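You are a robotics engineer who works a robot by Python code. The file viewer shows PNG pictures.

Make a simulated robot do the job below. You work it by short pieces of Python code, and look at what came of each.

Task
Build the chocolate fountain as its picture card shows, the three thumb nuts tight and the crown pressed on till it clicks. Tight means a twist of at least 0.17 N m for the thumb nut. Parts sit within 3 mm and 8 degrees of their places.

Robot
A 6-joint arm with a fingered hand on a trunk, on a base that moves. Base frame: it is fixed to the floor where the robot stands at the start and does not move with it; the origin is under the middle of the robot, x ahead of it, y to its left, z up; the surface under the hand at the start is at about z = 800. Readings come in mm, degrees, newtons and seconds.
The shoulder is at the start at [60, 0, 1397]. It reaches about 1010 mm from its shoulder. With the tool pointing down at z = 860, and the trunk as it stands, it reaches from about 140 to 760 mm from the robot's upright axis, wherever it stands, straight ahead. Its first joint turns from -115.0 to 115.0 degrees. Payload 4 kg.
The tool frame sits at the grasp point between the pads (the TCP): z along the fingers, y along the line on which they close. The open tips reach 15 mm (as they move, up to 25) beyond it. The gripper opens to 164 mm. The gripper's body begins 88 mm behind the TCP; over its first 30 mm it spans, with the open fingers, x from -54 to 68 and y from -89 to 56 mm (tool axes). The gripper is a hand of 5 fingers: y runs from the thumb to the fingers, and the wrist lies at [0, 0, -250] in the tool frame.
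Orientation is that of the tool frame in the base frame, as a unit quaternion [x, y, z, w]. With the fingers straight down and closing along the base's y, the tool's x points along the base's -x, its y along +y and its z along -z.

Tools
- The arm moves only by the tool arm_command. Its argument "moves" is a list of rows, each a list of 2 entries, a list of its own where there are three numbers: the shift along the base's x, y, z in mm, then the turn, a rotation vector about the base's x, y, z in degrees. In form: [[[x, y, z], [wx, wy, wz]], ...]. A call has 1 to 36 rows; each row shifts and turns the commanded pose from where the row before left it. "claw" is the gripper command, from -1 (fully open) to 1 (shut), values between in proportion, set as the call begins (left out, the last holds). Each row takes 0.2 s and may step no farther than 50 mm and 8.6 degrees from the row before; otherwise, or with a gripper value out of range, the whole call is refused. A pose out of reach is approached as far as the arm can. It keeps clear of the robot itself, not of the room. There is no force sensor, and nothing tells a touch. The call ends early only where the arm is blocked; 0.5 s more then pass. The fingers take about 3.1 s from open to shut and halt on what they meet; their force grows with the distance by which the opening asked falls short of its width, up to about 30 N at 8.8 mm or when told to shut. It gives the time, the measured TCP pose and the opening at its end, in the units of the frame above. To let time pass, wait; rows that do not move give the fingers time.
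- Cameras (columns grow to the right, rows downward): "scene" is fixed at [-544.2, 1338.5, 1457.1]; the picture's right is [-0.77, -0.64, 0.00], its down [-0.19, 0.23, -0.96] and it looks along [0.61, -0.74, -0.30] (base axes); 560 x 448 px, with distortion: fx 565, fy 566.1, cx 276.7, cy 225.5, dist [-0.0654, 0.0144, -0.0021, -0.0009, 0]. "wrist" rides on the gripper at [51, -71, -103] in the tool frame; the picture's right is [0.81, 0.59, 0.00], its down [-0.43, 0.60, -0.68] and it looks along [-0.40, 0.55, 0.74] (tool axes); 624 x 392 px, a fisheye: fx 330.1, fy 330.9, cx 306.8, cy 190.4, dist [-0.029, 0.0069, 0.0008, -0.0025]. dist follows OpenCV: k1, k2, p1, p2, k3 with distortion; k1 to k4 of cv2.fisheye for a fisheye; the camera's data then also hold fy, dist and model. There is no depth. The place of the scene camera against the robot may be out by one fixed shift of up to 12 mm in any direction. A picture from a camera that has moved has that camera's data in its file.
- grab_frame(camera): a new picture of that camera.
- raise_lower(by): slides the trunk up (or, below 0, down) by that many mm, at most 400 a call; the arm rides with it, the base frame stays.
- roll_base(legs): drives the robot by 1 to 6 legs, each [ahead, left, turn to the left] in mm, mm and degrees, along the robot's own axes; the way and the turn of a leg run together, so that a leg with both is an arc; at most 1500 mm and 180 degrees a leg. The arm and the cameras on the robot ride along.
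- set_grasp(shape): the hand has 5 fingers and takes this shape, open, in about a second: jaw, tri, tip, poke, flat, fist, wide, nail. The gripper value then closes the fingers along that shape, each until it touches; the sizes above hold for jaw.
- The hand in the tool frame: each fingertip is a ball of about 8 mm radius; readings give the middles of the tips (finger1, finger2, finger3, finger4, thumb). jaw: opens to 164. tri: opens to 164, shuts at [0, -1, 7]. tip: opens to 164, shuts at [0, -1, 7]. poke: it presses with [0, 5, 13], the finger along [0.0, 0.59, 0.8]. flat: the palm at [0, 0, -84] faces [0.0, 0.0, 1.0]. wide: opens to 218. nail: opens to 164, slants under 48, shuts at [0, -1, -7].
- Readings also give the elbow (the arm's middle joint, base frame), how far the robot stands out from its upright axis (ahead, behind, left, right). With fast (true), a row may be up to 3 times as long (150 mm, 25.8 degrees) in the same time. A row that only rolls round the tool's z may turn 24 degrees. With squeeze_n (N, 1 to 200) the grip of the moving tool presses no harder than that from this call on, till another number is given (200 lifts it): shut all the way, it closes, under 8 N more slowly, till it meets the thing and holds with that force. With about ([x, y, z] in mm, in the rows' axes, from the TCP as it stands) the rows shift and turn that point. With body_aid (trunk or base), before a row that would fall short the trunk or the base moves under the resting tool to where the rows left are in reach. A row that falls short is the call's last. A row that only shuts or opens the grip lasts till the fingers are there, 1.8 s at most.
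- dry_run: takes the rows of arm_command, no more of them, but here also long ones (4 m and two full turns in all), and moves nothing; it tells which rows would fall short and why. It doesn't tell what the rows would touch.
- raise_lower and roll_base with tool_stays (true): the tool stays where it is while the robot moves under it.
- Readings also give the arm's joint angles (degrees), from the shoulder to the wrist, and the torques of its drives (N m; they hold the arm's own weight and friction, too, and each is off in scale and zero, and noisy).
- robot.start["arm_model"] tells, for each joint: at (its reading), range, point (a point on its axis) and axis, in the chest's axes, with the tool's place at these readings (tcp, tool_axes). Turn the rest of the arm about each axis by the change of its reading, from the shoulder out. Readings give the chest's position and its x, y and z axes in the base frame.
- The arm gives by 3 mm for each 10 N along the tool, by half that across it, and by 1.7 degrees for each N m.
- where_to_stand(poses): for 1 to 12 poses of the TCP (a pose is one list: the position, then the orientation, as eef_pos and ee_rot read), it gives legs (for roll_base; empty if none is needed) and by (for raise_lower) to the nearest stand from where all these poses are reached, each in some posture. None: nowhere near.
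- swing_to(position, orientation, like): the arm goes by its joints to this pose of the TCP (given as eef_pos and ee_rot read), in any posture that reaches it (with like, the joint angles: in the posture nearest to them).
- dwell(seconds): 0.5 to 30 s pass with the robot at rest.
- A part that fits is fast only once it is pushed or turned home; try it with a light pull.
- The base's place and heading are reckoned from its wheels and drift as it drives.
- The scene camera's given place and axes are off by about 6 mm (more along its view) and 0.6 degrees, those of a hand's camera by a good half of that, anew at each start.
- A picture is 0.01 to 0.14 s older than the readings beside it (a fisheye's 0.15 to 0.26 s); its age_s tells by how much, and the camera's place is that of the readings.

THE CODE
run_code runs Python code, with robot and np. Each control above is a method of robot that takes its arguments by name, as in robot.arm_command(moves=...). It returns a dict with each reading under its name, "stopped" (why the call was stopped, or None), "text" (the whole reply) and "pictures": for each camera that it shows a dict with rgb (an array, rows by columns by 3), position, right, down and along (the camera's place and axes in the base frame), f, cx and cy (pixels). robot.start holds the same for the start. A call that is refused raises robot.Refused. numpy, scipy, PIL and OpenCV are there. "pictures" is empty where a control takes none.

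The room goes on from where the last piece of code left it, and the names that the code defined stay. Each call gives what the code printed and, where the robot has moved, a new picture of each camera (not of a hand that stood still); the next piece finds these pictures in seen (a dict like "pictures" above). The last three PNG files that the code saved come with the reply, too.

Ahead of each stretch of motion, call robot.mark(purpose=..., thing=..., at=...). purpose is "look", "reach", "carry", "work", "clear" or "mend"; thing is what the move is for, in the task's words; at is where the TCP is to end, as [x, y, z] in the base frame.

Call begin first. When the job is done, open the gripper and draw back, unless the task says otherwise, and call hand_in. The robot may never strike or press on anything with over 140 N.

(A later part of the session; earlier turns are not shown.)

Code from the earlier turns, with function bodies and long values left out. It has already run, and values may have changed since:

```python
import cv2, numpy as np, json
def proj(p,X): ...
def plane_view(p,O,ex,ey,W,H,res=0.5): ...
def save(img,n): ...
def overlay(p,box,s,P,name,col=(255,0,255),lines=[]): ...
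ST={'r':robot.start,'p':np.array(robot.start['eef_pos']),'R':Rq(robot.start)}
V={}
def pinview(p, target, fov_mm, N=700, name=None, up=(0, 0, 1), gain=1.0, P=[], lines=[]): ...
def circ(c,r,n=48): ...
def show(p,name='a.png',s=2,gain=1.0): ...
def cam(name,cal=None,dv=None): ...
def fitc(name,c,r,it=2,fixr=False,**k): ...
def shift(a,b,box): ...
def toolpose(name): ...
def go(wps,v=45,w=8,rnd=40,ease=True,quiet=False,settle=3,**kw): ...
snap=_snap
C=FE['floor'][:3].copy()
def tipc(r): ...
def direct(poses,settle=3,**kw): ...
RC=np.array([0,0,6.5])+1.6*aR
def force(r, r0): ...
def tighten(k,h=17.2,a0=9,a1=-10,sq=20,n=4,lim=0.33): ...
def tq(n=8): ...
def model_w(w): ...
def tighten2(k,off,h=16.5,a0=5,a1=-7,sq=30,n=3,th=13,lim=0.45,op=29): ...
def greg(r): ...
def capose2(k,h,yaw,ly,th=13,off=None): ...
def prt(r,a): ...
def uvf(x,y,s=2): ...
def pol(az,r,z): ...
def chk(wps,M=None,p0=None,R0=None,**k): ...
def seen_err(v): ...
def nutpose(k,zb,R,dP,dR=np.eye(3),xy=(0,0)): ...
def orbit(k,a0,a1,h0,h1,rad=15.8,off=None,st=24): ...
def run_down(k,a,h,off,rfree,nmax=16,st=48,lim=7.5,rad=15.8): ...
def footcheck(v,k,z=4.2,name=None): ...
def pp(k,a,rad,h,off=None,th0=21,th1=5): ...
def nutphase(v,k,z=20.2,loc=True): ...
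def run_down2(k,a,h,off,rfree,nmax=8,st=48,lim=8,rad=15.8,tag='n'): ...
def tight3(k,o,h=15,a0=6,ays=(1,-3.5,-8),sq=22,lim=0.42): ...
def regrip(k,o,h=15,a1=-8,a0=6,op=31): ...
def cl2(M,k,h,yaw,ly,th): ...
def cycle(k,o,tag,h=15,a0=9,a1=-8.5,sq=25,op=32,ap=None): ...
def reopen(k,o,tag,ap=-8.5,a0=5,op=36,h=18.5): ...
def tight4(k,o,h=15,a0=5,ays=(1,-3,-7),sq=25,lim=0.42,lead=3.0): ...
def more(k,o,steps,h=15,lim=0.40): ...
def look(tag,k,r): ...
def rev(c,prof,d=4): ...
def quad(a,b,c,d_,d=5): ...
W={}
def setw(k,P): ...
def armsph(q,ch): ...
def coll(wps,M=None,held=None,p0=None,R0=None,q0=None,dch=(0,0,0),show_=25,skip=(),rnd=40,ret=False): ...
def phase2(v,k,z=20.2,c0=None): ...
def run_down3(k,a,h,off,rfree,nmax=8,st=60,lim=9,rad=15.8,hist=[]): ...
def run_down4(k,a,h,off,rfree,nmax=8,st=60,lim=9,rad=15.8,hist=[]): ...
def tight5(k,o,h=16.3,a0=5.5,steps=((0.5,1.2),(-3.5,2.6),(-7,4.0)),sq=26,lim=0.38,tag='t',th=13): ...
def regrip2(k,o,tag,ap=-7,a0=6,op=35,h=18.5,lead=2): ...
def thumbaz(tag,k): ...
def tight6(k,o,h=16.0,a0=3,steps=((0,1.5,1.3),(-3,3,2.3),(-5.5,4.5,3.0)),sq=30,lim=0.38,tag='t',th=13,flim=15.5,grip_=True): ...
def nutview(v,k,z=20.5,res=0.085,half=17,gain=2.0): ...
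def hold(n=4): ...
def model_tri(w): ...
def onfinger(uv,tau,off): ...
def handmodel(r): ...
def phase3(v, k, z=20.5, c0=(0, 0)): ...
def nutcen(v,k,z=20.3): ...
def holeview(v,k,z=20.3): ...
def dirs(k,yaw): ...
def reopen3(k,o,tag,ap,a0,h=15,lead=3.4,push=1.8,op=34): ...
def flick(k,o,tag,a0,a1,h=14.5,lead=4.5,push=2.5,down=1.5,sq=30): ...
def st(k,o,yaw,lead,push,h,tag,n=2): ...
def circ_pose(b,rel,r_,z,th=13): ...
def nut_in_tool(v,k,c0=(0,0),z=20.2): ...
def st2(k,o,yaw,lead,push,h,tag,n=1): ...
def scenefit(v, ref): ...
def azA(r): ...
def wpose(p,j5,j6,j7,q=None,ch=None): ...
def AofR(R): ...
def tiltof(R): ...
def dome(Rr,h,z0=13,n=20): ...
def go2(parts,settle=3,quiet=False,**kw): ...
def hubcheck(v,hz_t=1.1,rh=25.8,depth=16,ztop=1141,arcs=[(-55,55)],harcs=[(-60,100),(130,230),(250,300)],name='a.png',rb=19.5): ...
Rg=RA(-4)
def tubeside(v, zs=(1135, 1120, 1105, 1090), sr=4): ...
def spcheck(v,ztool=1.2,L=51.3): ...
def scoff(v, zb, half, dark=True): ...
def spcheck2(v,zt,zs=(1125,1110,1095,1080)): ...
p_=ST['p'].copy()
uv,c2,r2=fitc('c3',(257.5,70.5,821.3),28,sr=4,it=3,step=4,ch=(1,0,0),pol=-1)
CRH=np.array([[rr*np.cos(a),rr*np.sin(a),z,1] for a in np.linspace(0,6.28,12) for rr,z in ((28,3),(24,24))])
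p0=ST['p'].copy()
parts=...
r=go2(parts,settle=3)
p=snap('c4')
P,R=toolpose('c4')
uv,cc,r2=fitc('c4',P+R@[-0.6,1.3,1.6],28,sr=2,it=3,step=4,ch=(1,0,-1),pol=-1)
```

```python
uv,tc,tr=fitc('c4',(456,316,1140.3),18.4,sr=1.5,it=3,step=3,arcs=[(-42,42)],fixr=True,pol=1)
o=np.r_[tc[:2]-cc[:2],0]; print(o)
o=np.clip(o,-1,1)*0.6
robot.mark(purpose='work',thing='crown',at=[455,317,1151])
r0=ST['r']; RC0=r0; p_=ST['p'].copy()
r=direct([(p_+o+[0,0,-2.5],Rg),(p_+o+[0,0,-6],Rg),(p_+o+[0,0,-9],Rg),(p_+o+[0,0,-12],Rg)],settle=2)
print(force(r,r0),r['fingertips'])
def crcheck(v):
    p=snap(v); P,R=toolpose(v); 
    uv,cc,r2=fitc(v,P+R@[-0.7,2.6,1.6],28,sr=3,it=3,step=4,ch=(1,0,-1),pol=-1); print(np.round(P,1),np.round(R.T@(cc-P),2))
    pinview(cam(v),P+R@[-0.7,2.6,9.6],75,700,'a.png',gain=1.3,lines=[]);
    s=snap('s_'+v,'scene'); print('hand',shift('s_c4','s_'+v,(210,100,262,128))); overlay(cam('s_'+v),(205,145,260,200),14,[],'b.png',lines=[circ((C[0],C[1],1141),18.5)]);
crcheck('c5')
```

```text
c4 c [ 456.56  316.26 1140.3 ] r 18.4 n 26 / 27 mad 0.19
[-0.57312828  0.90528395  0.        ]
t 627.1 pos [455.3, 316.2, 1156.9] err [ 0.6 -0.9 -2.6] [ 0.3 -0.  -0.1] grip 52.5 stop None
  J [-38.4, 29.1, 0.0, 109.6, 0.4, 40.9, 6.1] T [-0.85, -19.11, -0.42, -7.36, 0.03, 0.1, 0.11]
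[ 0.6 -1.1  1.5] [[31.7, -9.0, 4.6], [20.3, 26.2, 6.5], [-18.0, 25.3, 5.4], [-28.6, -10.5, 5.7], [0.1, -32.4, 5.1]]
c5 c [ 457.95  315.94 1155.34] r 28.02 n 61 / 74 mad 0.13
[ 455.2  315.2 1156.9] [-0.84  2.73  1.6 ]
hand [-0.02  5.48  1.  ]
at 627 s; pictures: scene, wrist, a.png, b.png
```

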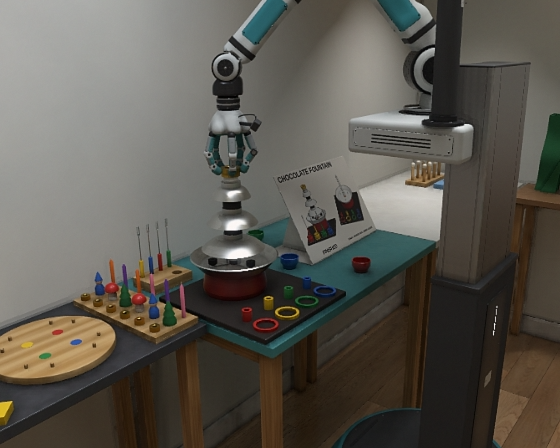

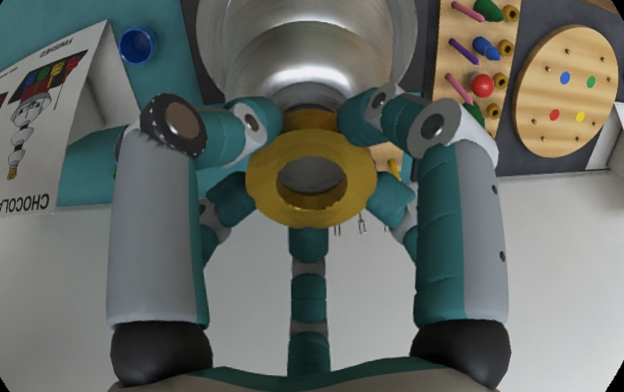

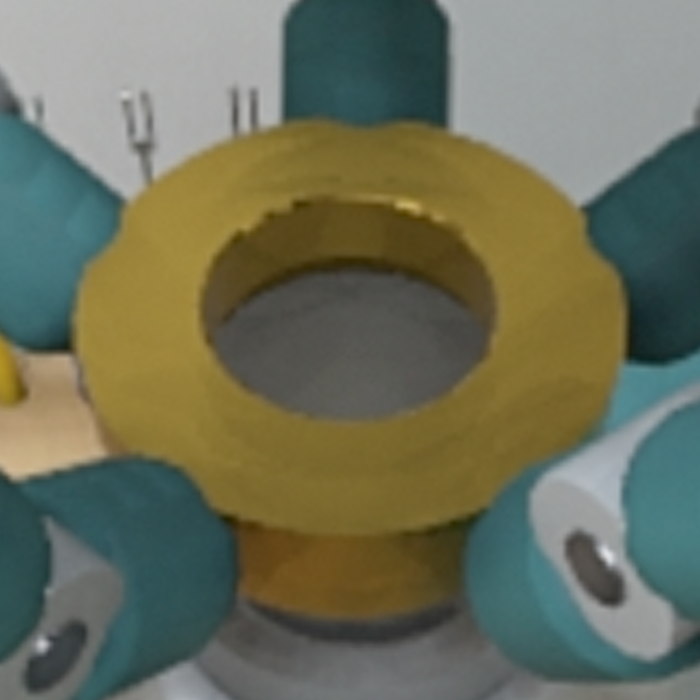

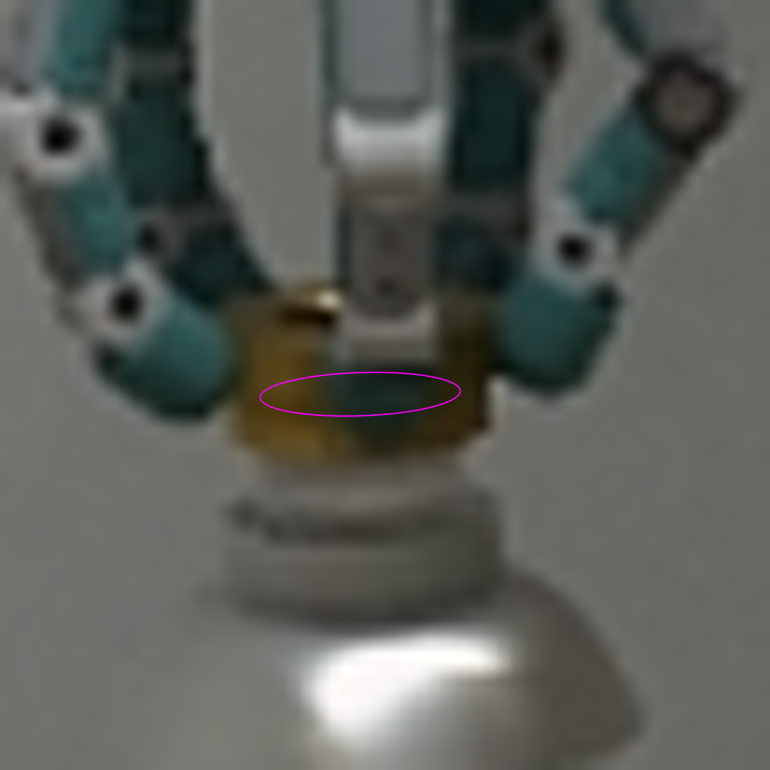

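```python
r0=ST['r']; LOG=[]
for i,dz in enumerate([4,3,3,3]):
    r=direct([(ST['p']+[0,0,-dz/2],Rg),(ST['p']+[0,0,-dz],Rg)],settle=1,quiet=True)
    F=force(r,r0); print(round(ST['p'][2],1),r['eef_pos'],F,r['grip_width'],np.round(np.array(r['fingertips'])[:,2],1)); p=snap('c6_%d'%i); snap('s_c6_%d'%i,'scene'); print('   scene',shift('s_c5','s_c6_%d'%i,(210,100,262,128)))
    if F[2]>24 or r['stopped']: break
crcheck('c6')
```

```text
1155.5 [455.9, 314.8, 1153.0] [-0.6  0.5 -0.7] 52.5 [4.6 6.5 5.4 5.7 5.1]
   scene [-0.05  1.27  1.  ]
1152.5 [455.7, 316.6, 1151.7] [ 2.1 -1.   1.9] 52.5 [4.6 6.  5.5 5.7 5.1]
   scene [0.1  2.09 1.  ]
1149.5 [455.7, 316.6, 1151.4] [ 1.7 -0.2  8.2] 52.9 [4.6 6.  4.8 5.  5.1]
   scene [0.22 2.26 1.  ]
1146.5 [455.9, 316.6, 1151.2] [-0.2 -0.5 13.3] 53.1 [4.6 6.  4.8 5.  5.1]
   scene [0.15 2.33 1.  ]
c6 c [ 460.75  316.96 1149.68] r 28.22 n 72 / 81 mad 0.21
[ 457.4  316.3 1151.3] [-1.17  3.18  1.6 ]
hand [0.12 7.79 1.  ]
at 630 s; pictures: scene, wrist, a.png, b.png
```

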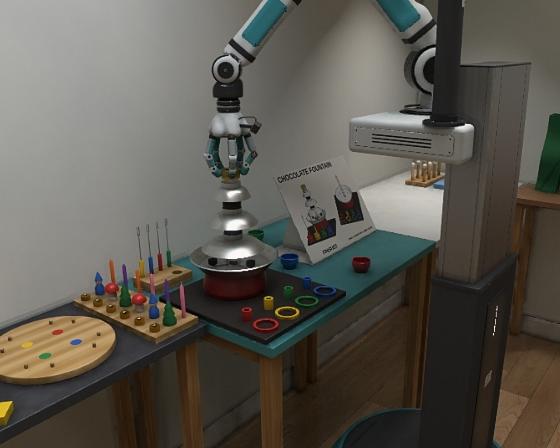

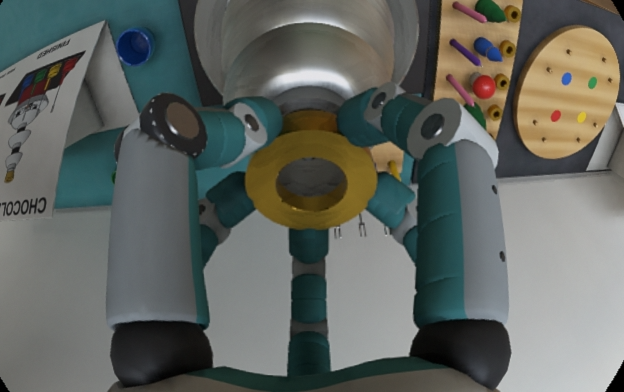

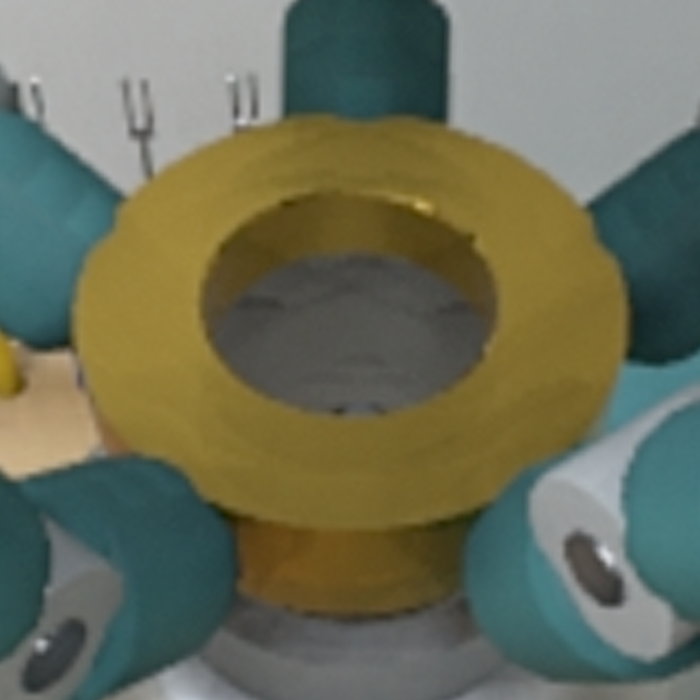

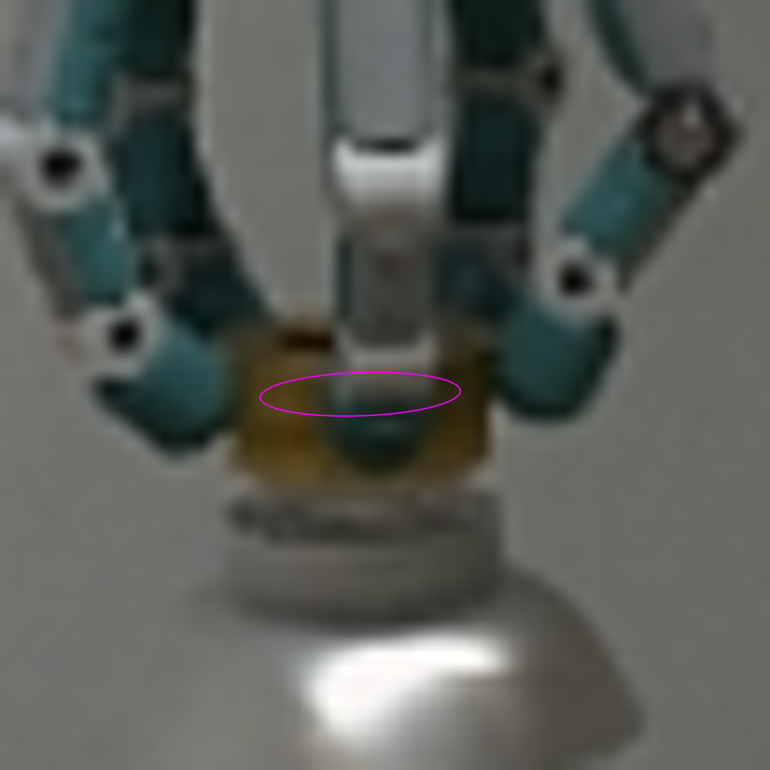

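```python
for i,dz in enumerate([3,3,3,3]):
    r=direct([(ST['p']+[0,0,-dz],Rg)],settle=1,quiet=True)
    F=force(r,r0); print(round(ST['p'][2],1),r['eef_pos'],F,r['grip_width'],np.round(np.array(r['fingertips'])[:,2],1)); p=snap('c7_%d'%i); snap('s_c7_%d'%i,'scene'); print('   scene',shift('s_c5','s_c7_%d'%i,(210,100,262,128)),'crown in hand',shift('c5','c7_%d'%i,(262,135,360,225)))
    if F[2]>28 or r['stopped']: break
crcheck('c7')
```

```text
1143.5 [456.4, 315.0, 1150.2] [-2.2 -1.7 21.9] 53.2 [4.6 4.8 4.9 5.  5.1]
   scene [0.1  2.49 1.  ] crown in hand [-0.15  1.17  0.98]
1140.5 [456.2, 315.1, 1149.9] [-1.3 -2.6 26.8] 53.5 [4.8 4.7 4.9 5.  5.1]
   scene [0.24 2.61 1.  ] crown in hand [-0.38  1.77  0.98]
1137.5 [455.3, 315.7, 1149.1] [-1.3 -3.  34.1] 53.9 [4.8 4.7 4.8 5.  5.1]
   scene [0.47 2.81 1.  ] crown in hand [-0.38  2.42  0.98]
c7 c [ 460.8   318.52 1147.46] r 28.56 n 79 / 84 mad 0.15
[ 456.5  317.9 1149. ] [-1.78  3.91  1.61]
hand [0.45 8.35 1.  ]
at 632 s; pictures: scene, wrist, a.png, b.png
```

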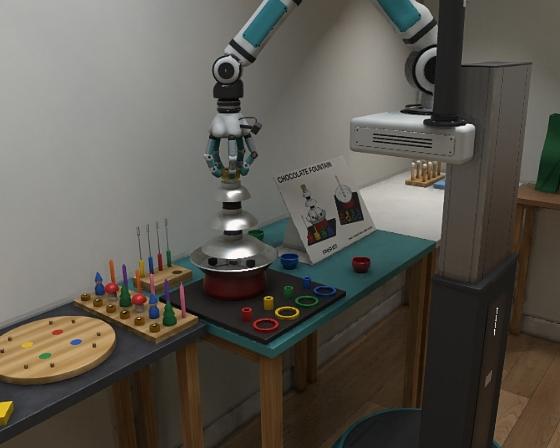

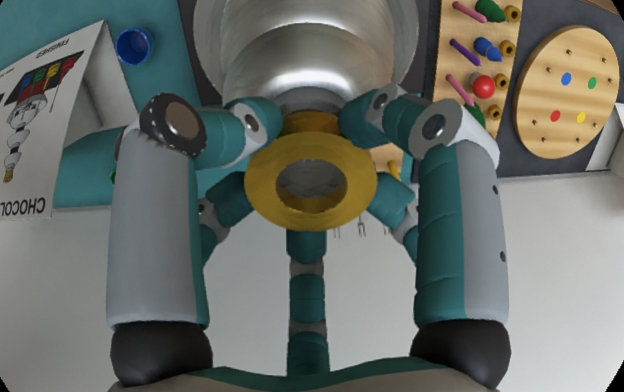

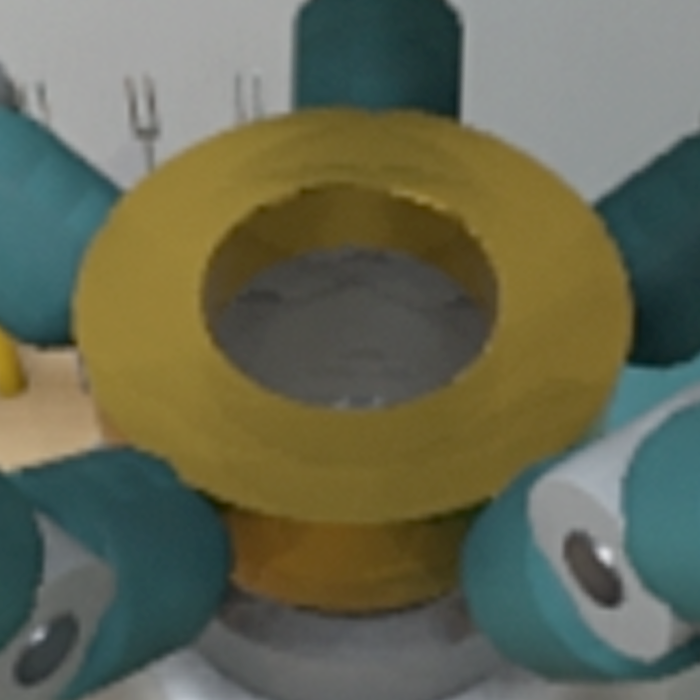

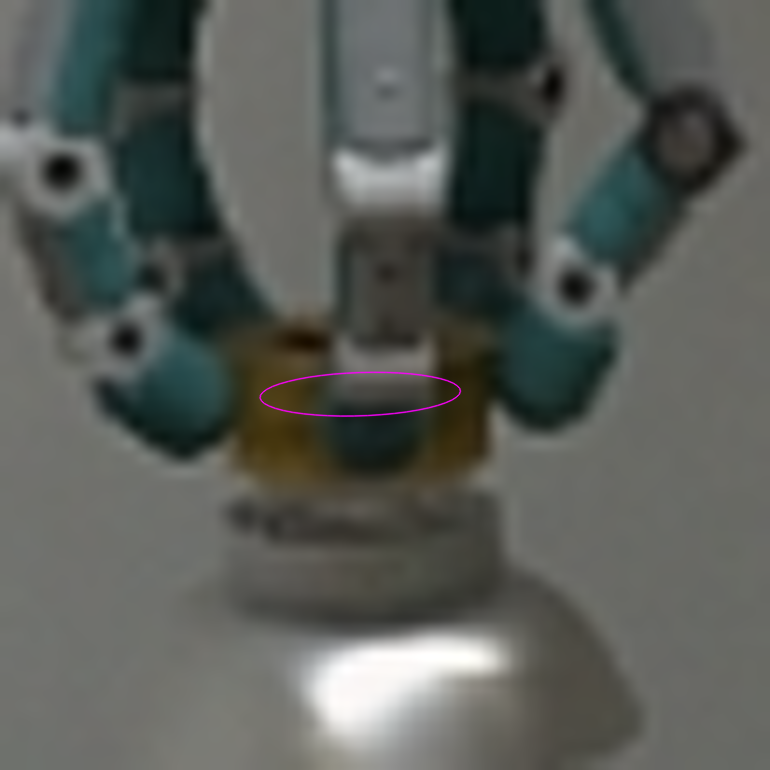

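```python
def crownshift(a,b): return shift(a,b,(222,170,228,181))
for i,z in enumerate([1149,1152.5,1155,1157]):
    r=go([(np.r_[ST['p'][:2],z],Rg)],v=6,settle=1,quiet=True,ease=False)
    F=force(r,r0); print(round(ST['p'][2],1),r['eef_pos'],F,r['grip_width'],np.round(np.array(r['fingertips'])[:,2],1)); p=snap('c8_%d'%i); snap('s_c8_%d'%i,'scene'); print('   scene',shift('s_c5','s_c8_%d'%i,(210,100,262,128)),'crown in hand',shift('c5','c8_%d'%i,(262,135,360,225)))
    if F[2]<-5 or r['stopped']: break
crcheck('c8')
```

```text
1149.0 [455.6, 316.3, 1150.7] [-2.4 -3.8 13.1] 53.8 [4.8 4.7 5.7 5.  5.1]
   scene [0.05 2.43 1.  ] crown in hand [-0.41  1.76  0.98]
1152.5 [455.5, 316.3, 1151.1] [-0.3 -1.7  4.2] 53.6 [4.8 5.8 5.7 5.  5.1]
   scene [0.01 2.31 1.  ] crown in hand [-0.38  1.23  0.98]
1155.0 [455.4, 316.4, 1151.9] [ 0.8  0.1 -2.6] 53.5 [4.8 5.8 5.7 5.  5.1]
   scene [0.02 2.22 1.  ] crown in hand [-0.22  0.91  0.99]
1157.0 [454.6, 314.4, 1156.8] [-0.5  1.3 -1.2] 53.5 [4.5 5.8 5.7 5.  5.1]
   scene [0.39 0.41 1.  ] crown in hand [0.02 0.88 0.99]
c8 c [ 458.18  315.49 1154.54] r 28.1 n 70 / 79 mad 0.21
[ 455.   314.8 1156.1] [-1.13  3.04  1.6 ]
hand [0.38 5.89 1.  ]
at 634 s; pictures: scene, wrist, a.png, b.png
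```

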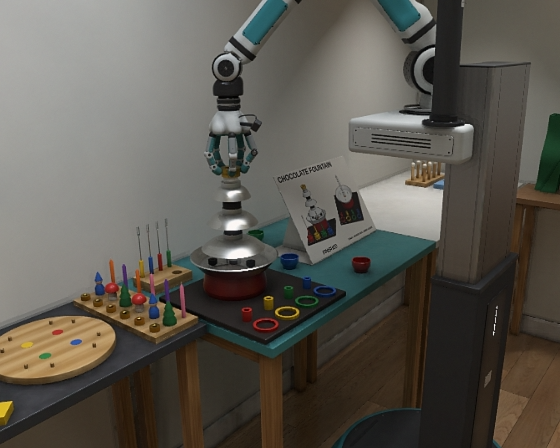

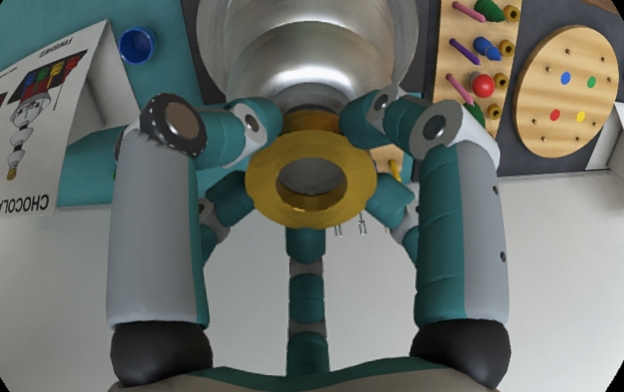

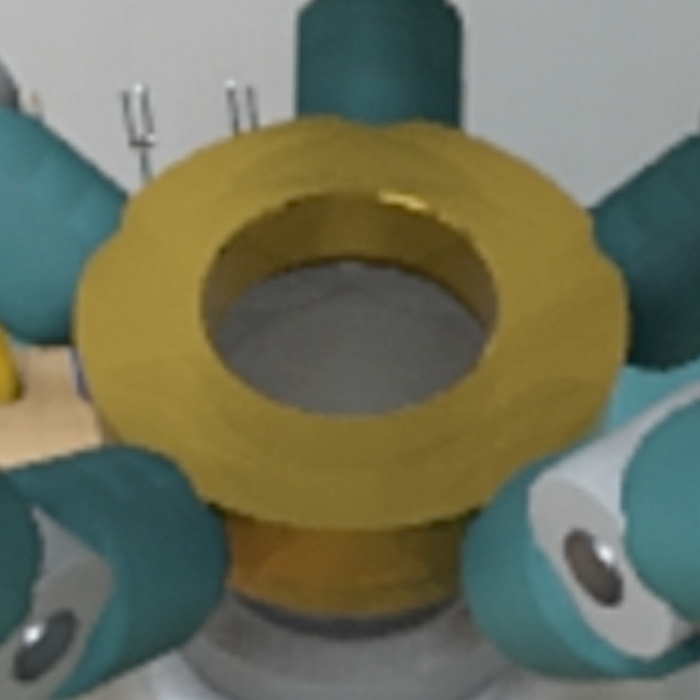

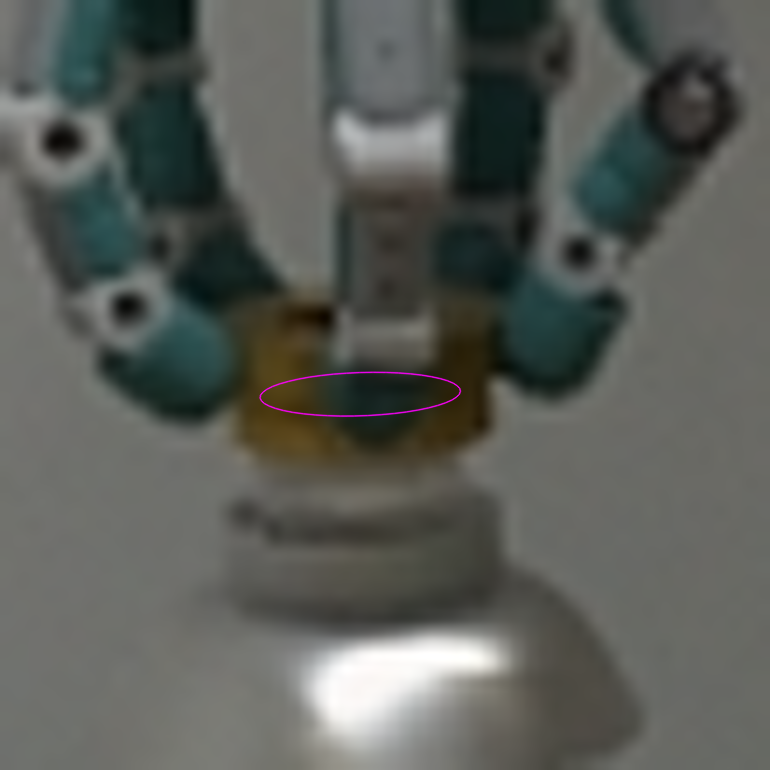

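```python
robot.mark(purpose='work',thing='crown',at=[455,317,1150])
xy=ST['p'][:2].copy()
r=go([(np.r_[xy,1169.5],Rg)],v=7,settle=2,ease=False); p=snap('c9'); snap('s_c9','scene'); r0=r
print('scene',shift('s_c5','s_c9',(210,100,262,128)),'crown in hand',shift('c5','c9',(262,135,360,225)))
P,R=toolpose('c9'); uv,cc,r2=fitc('c9',P+R@[-0.9,2.9,1.2],28,sr=2,it=3,step=4,ch=(1,0,-1),pol=-1)
uv,tc,tr=fitc('c9',(456,316,1141),18.4,sr=2,it=3,step=3,arcs=[(-42,42)],fixr=True,pol=1); print(tc-cc)
pinview(cam('c9'),cc+[0,0,-8],75,700,'a.png',gain=1.3,lines=[circ(cc,r2),circ(tc,18.4)]);
overlay(cam('s_c9'),(205,145,260,200),14,[],'b.png',lines=[circ((C[0],C[1],1141),18.5)]);
```

```text
t 634.9 pos [455.1, 315.6, 1167.3] err [ 0.4 -1.5 -2.2] [ 0.4 -0.1  0. ] grip 53.5 stop None
  J [-38.5, 28.0, 0.0, 109.5, 0.4, 42.2, 6.2] T [0.46, -18.5, -0.82, -7.56, -0.04, 0.03, 0.13]
scene [-0.34 -4.44  1.  ] crown in hand [-0.06  0.97  0.92]
c9 c [ 458.58  317.36 1167.71] r 28.0 n 69 / 77 mad 0.2
c9 c [ 459.29  316.5  1141.  ] r 18.4 n 27 / 27 mad 0.18
[  0.71542276  -0.85900121 -26.71474294]
at 635 s; pictures: scene, wrist, a.png, b.png
```

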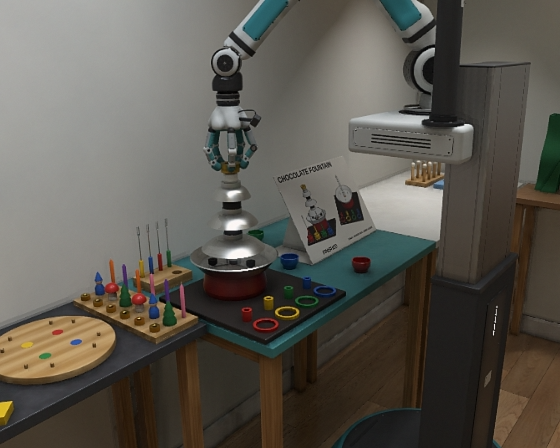

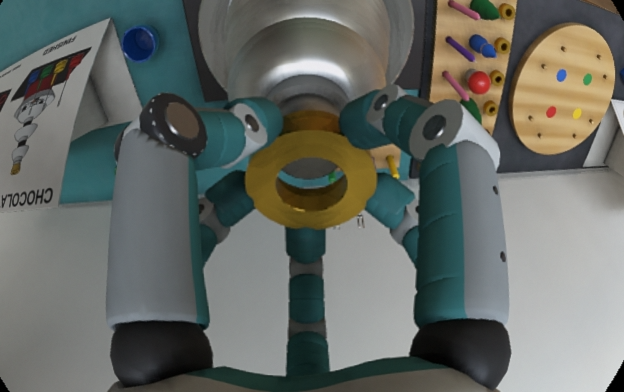

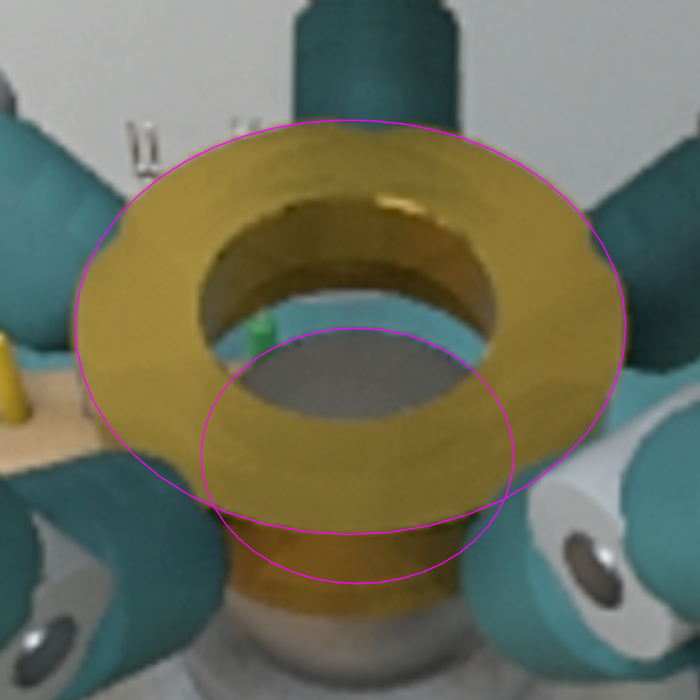

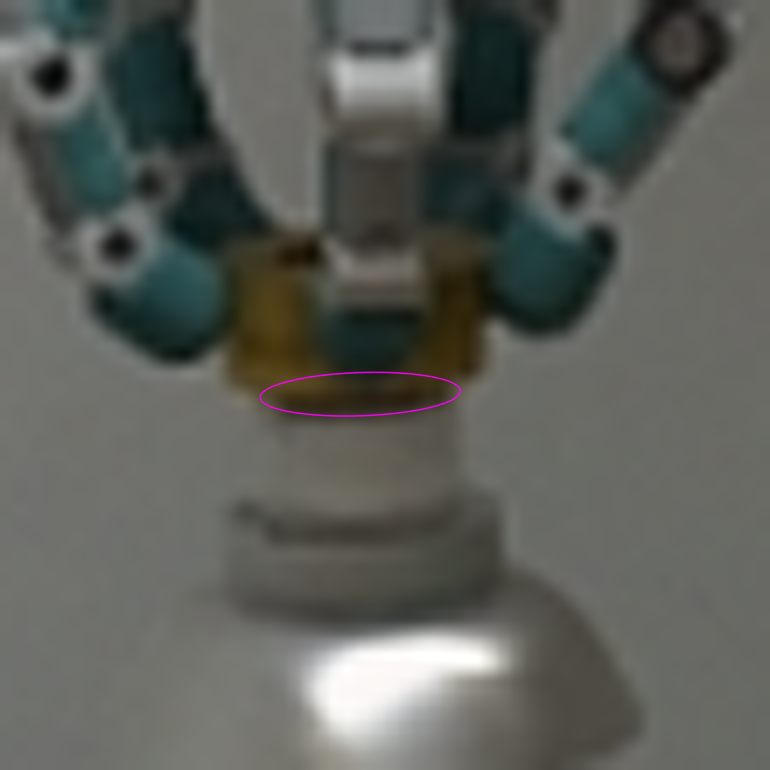

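```python
xy=ST['p'][:2]+[-0.3,-0.4]
def st(tag):
    r=ST['r']; snap(tag); snap('s_'+tag,'scene'); a=shift('s_c5','s_'+tag,(210,100,262,128)); b=shift('c5',tag,(262,135,360,225))
    print(round(ST['p'][2],1),r['eef_pos'],force(r,r0),r['grip_width'],'hand dz %.2f'%(-a[1]*2.55),'lat %.2f'%(a[0]*2.6),'in hand',b[:2],'crown dz %.2f'%(-a[1]*2.55+b[1]*0.56)); return b[1]
r=go([(np.r_[xy,1163],Rg),(np.r_[xy,1156.5],Rg)],v=4,settle=1,ease=False,quiet=True); st('d0')
for i,z in enumerate([1155,1153.7,1152.4,1151,1149]):
    r=direct([(np.r_[xy,z],Rg)],settle=1,quiet=True); st('d1_%d'%i)
r=go([(np.r_[xy,1138],Rg)],v=4,settle=1,ease=False,quiet=True); st('d2')
r=go([(np.r_[xy,1132],Rg)],v=3,settle=2,ease=False,quiet=True); st('d3')
crcheck('d4')
```

```text
1156.5 [455.0, 316.1, 1156.0] [ 0.1 -0.3 -2.2] 53.5 hand dz -1.27 lat -0.34 in hand [0.02 0.67] crown dz -0.90
1155.0 [455.7, 315.1, 1152.6] [ 0.3  0.4 -1.2] 53.3 hand dz -3.14 lat 0.16 in hand [0.03 0.7 ] crown dz -2.74
1153.7 [455.6, 314.7, 1152.7] [ 0.3  0.3 -1.1] 53.3 hand dz -4.26 lat 0.39 in hand [0.05 0.68] crown dz -3.88
1152.4 [455.4, 314.7, 1152.3] [1.4 0.3 0.7] 53.6 hand dz -4.79 lat 0.70 in hand [0.09 0.74] crown dz -4.38
1151.0 [456.0, 315.8, 1151.7] [2.4 0.1 2. ] 53.2 hand dz -5.64 lat 0.65 in hand [0.14 1.02] crown dz -5.06
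1149.0 [456.0, 315.9, 1151.6] [ 1.3 -0.4  6.9] 53.1 hand dz -6.12 lat 0.62 in hand [0.02 1.19] crown dz -5.45
1138.0 [456.0, 315.9, 1150.3] [-0.1 -2.2 29.8] 53.9 hand dz -7.19 lat 1.22 in hand [-0.05  2.37] crown dz -5.86
1132.0 [456.3, 315.2, 1149.3] [-1.7 -3.1 41.5] 53.7 hand dz -9.13 lat 1.59 in hand [0.18 4.35] crown dz -6.69
d4 c [ 461.26  316.18 1146.84] r 29.04 n 86 / 86 mad 0.13
[ 455.8  315.4 1148.4] [-2.24  5.    1.63]
hand [0.55 9.09 1.  ]
at 640 s; pictures: scene, wrist, a.png, b.png
```

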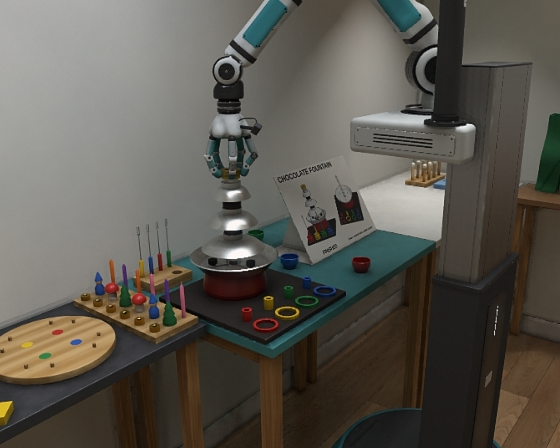

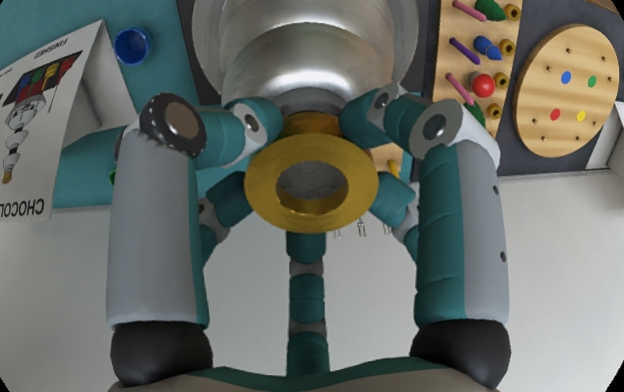

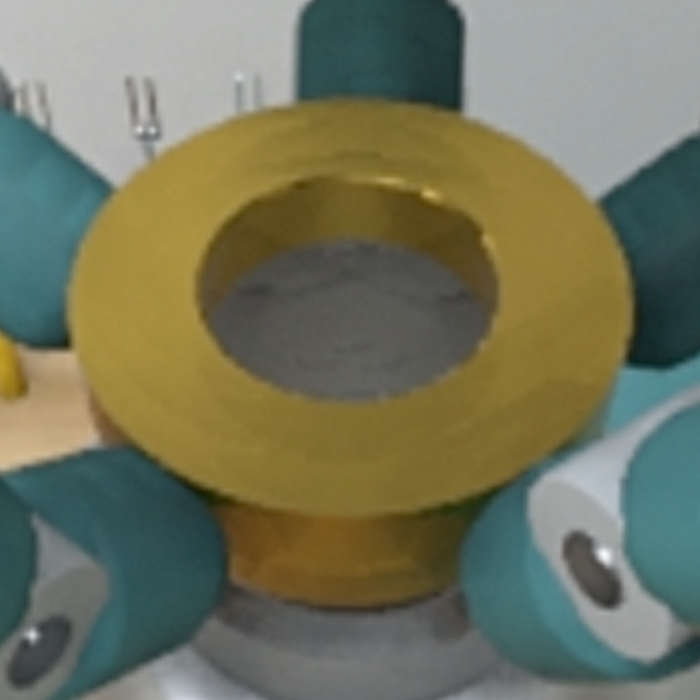

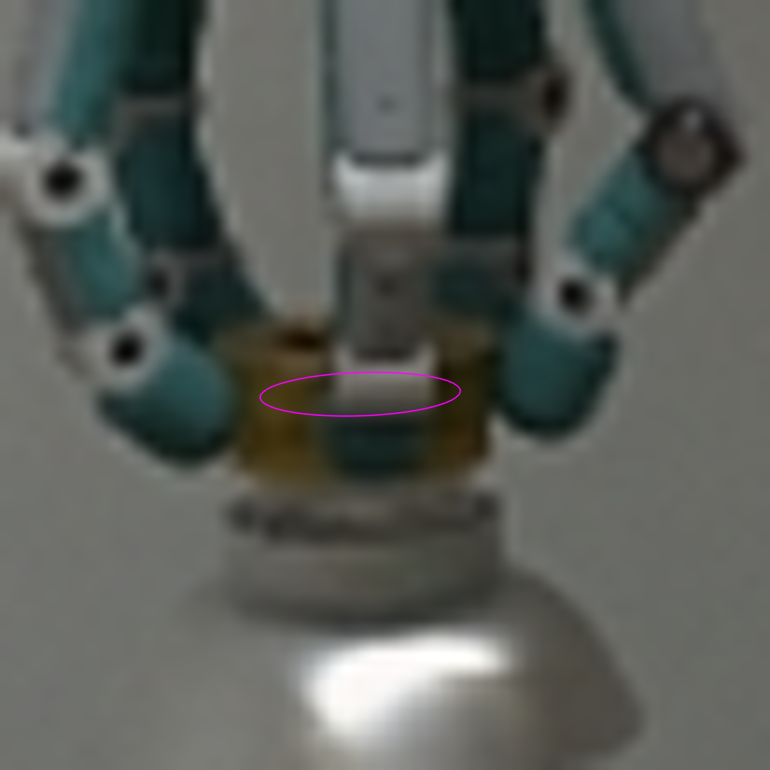

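```python
X=np.array([519,-78,990.]); nrm=np.array([-0.873,-0.025,0.487]); cand=[]
for k in V:
    if V[k].get('model')!='fisheye': continue
    try: p=cam(k)
    except Exception: continue
    d=X-p['position']; L=np.linalg.norm(d); cs=-(d@nrm)/L
    if d@p['along']/L<0.5 or cs<0.3: continue
    u=proj(p,[X])[0]
    if 5<u[0]<619 and 5<u[1]<387: cand.append((round(L/np.sqrt(cs)),k,np.round(u)))
cand.sort(key=lambda a:a[0]); print(cand[:12])
ims=[]
for _,k,_u in cand[:6]:
    ex=np.array([0.028,-1,0]); ey=-np.cross(nrm,ex); ey/=np.linalg.norm(ey)
    if ey[2]>0: ey=-ey
    im=plane_view(cam(k),X-ex*45-ey*40,ex,ey,90,130,0.25).copy(); cv2.putText(im,k,(5,15),0,0.5,(255,0,255),1); ims.append(im)
save(np.vstack([np.hstack(ims[:3]),np.hstack(ims[3:6])]),'a.png')
```

```text
[(329, 'w0', array([343., 180.])), (376, 'w32', array([ 65., 353.])), (464, 'w1', array([456., 250.])), (681, 'w21', array([  7., 175.])), (686, 'w29', array([  9., 159.])), (687, 'w19', array([ 19., 164.])), (687, 'w27', array([ 16., 152.])), (687, 'w28', array([ 12., 157.])), (687, 'w30', array([ 11., 157.])), (688, 'w20', array([ 17., 164.])), (694, 'k6', array([  7., 176.])), (705, 'w18', array([ 24., 147.]))]
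at 640 s; pictures: a.png
```

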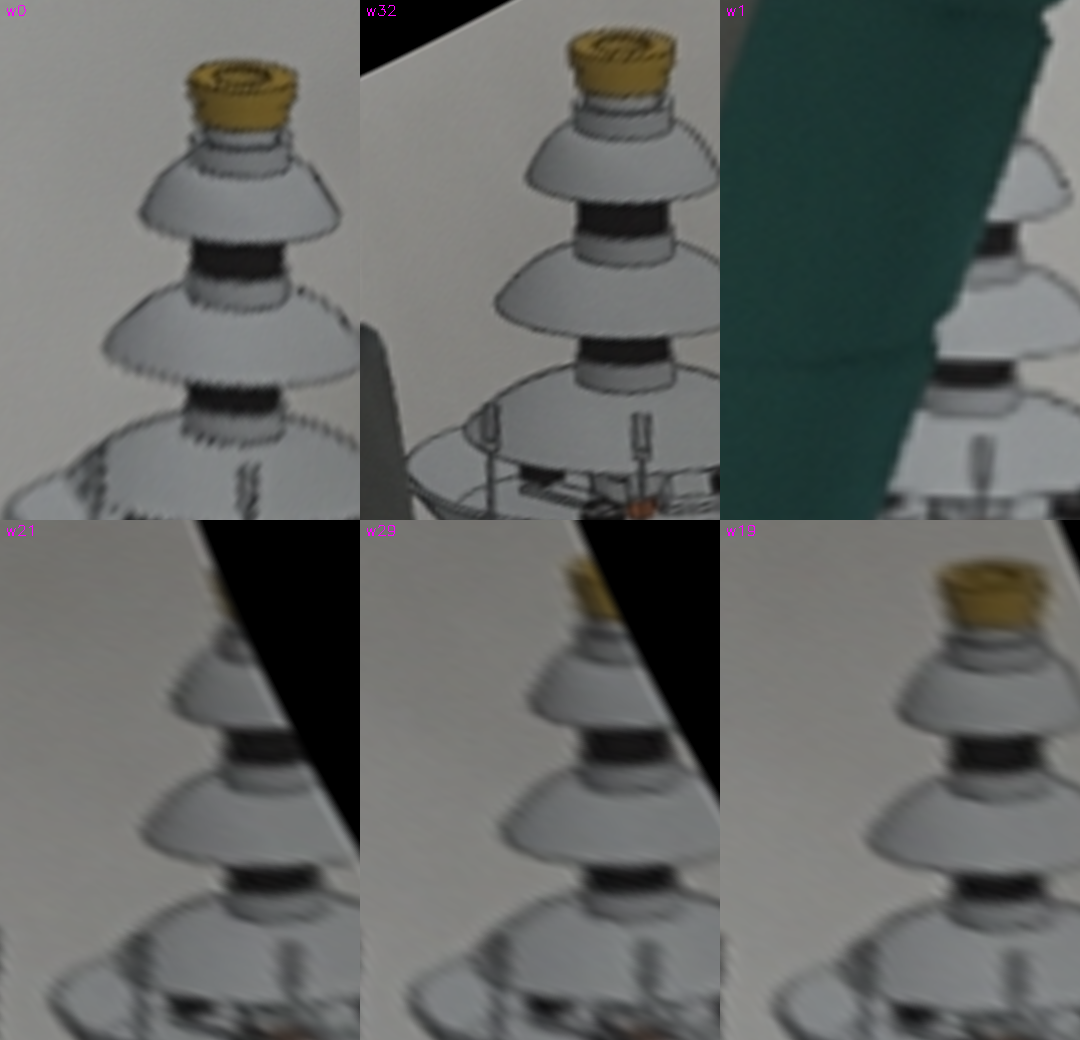

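```python
r=go([(np.r_[xy,1147],Rg)],v=5,settle=1,ease=False,quiet=True); st('e0')
for i,z in enumerate([1149,1150.5,1151.7,1152.7,1153.6]):
    r=direct([(np.r_[xy,z],Rg)],settle=1,quiet=True); st('e1_%d'%i)
    if force(r,r0)[2]<-4.5: break
```

```text
1147.0 [455.7, 316.0, 1149.3] [ 1.2 -2.3 10.3] 53.8 hand dz -8.03 lat 0.34 in hand [-0.    3.79] crown dz -5.91
1149.0 [455.6, 315.9, 1149.5] [ 1.8 -0.   6.3] 53.8 hand dz -7.93 lat 0.65 in hand [0.34 3.24] crown dz -6.12
1150.5 [455.6, 315.8, 1149.6] [3.  0.8 2.6] 53.8 hand dz -7.62 lat 0.70 in hand [0.39 3.07] crown dz -5.91
1151.7 [456.0, 315.1, 1149.5] [ 5.3  0.3 -4.1] 53.3 hand dz -7.34 lat 0.62 in hand [0.49 2.74] crown dz -5.81
1152.7 [456.0, 315.1, 1149.5] [ 3.4  0.4 -3.3] 53.3 hand dz -7.37 lat 0.70 in hand [0.5  2.64] crown dz -5.89
1153.6 [456.0, 315.1, 1149.6] [ 3.   0.1 -6.4] 53.5 hand dz -7.39 lat 0.60 in hand [0.51 2.55] crown dz -5.97
at 644 s; pictures: scene, wrist
```

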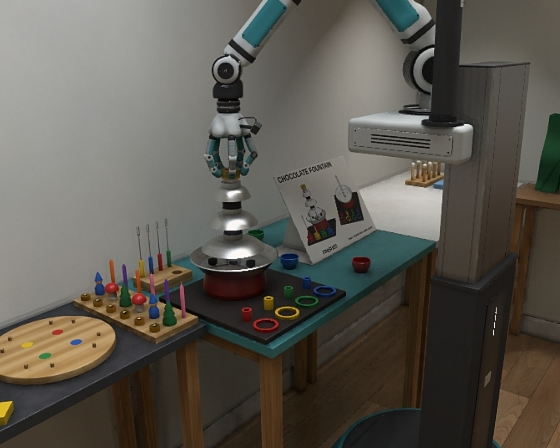

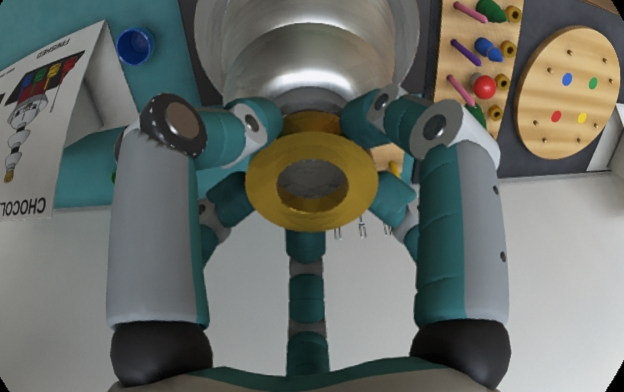

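```python
for i,z in enumerate([1154.5,1155.4]):
    r=direct([(np.r_[xy,z],Rg)],settle=1,quiet=True); st('e2_%d'%i); print('   T',r['joint torques'])
    if r['eef_pos'][2]>1151.3: break
crcheck('e3')
```

```text
1154.5 [456.1, 315.1, 1149.7] [ 3.6  0.8 -7.6] 53.5 hand dz -7.22 lat 0.57 in hand [0.52 2.59] crown dz -5.77
   T [-0.87, -22.26, 0.08, -7.48, 0.17, 0.8, 0.06]
1155.4 [456.0, 315.0, 1149.7] [ 4.5  2.9 -8.1] 53.5 hand dz -7.24 lat 0.96 in hand [0.49 2.46] crown dz -5.86
   T [-0.57, -21.8, -0.46, -6.7, -0.01, 1.31, 0.08]
e3 c [ 459.71  316.41 1147.94] r 28.66 n 83 / 86 mad 0.13
[ 455.4  315.4 1149.5] [-1.44  4.22  1.61]
hand [0.35 8.34 1.  ]
at 645 s; pictures: scene, wrist, a.png, b.png
```

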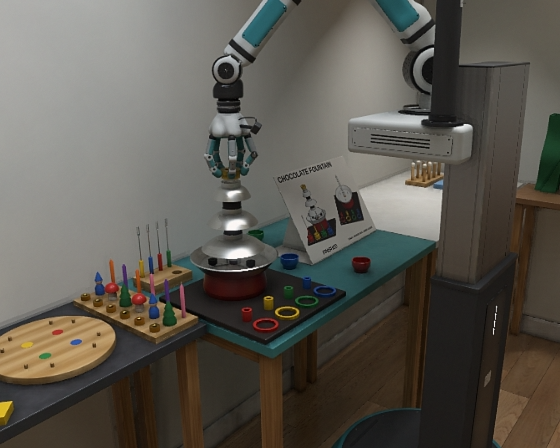

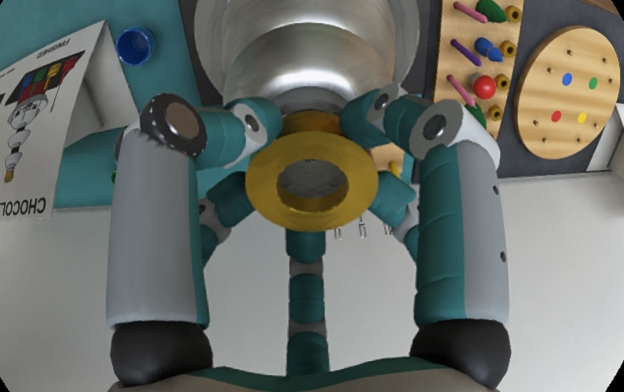

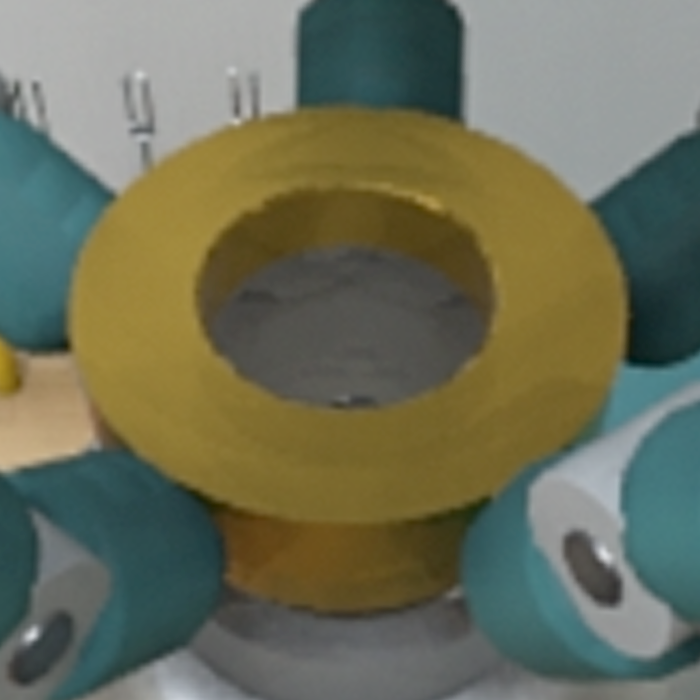

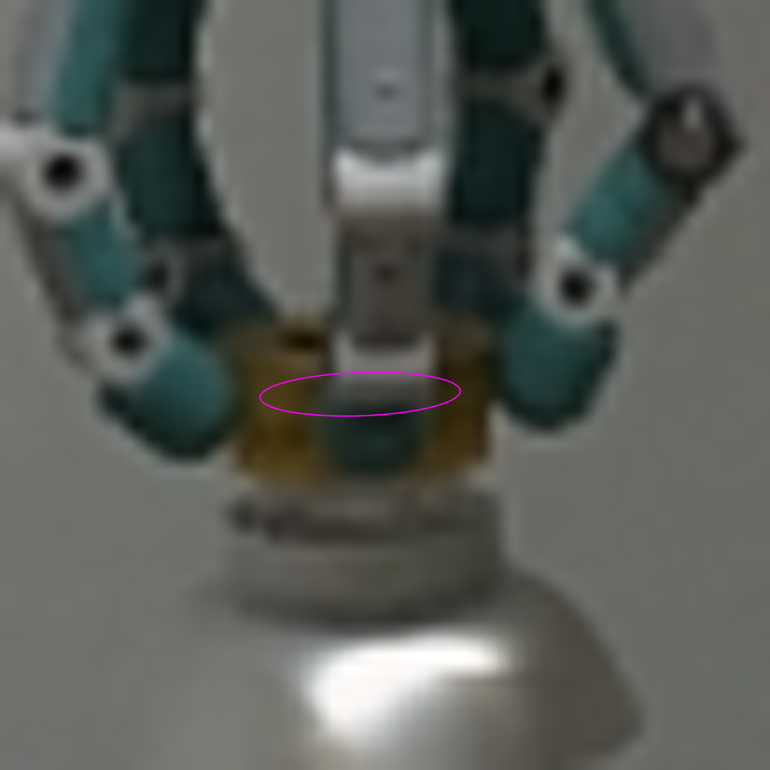

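```python
for i in range(2):
    r=direct([(ST['p']+[-0.7,-0.55,0.0],Rg)],settle=1,quiet=True); st('e4_%d'%i); print('   T',r['joint torques'])
    if r['eef_pos'][2]>1151.3 or r['joint torques'][5]<0.3: break
```

```text
1155.4 [455.9, 315.0, 1149.8] [ 4.9  3.1 -9.7] 53.4 hand dz -7.22 lat 1.01 in hand [0.67 2.5 ] crown dz -5.82
   T [-0.28, -22.37, -0.54, -7.02, 0.01, 1.42, 0.15]
1155.4 [455.9, 314.9, 1149.7] [ 6.4  3.8 -7.6] 53.4 hand dz -7.34 lat 1.12 in hand [0.67 2.53] crown dz -5.93
   T [-0.27, -21.09, -0.31, -5.38, 0.1, 1.83, 0.1]
at 646 s; pictures: scene, wrist
```

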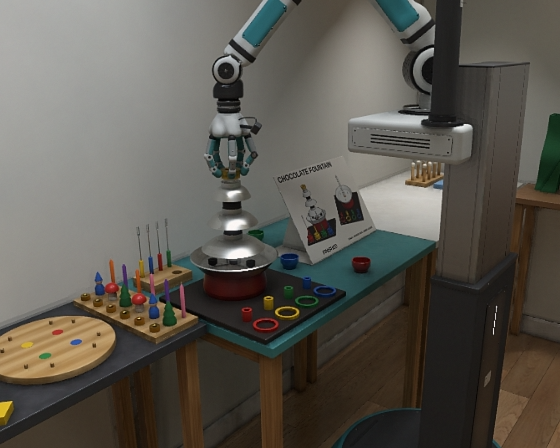

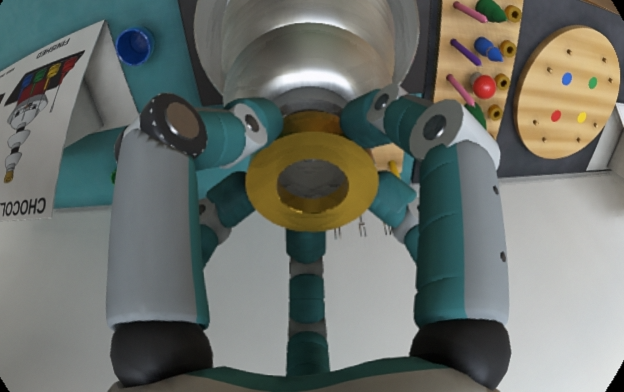

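```python
for i in range(5):
    F=force(ST['r'],r0); dz=-0.5 if F[2]<-8.5 else 0
    r=direct([(ST['p']+[1.3,1.0,dz],Rg)],settle=1,quiet=True); st('e5_%d'%i); print('   T',r['joint torques'])
    if r['eef_pos'][2]>1151.3 or r['joint torques'][5]<0.3: break
```

```text
1155.4 [455.9, 315.0, 1149.8] [ 4.   2.  -8.6] 53.4 hand dz -7.19 lat 0.96 in hand [0.79 2.64] crown dz -5.71
   T [-0.41, -21.87, -0.58, -7.67, 0.07, 1.1, 0.04]
1154.9 [456.2, 315.2, 1149.8] [ 1.5 -1.1 -8.8] 53.3 hand dz -7.11 lat 0.18 in hand [0.65 2.5 ] crown dz -5.71
   T [-0.8, -22.77, -0.36, -9.93, 0.22, 0.14, 0.03]
at 647 s; pictures: scene, wrist
```

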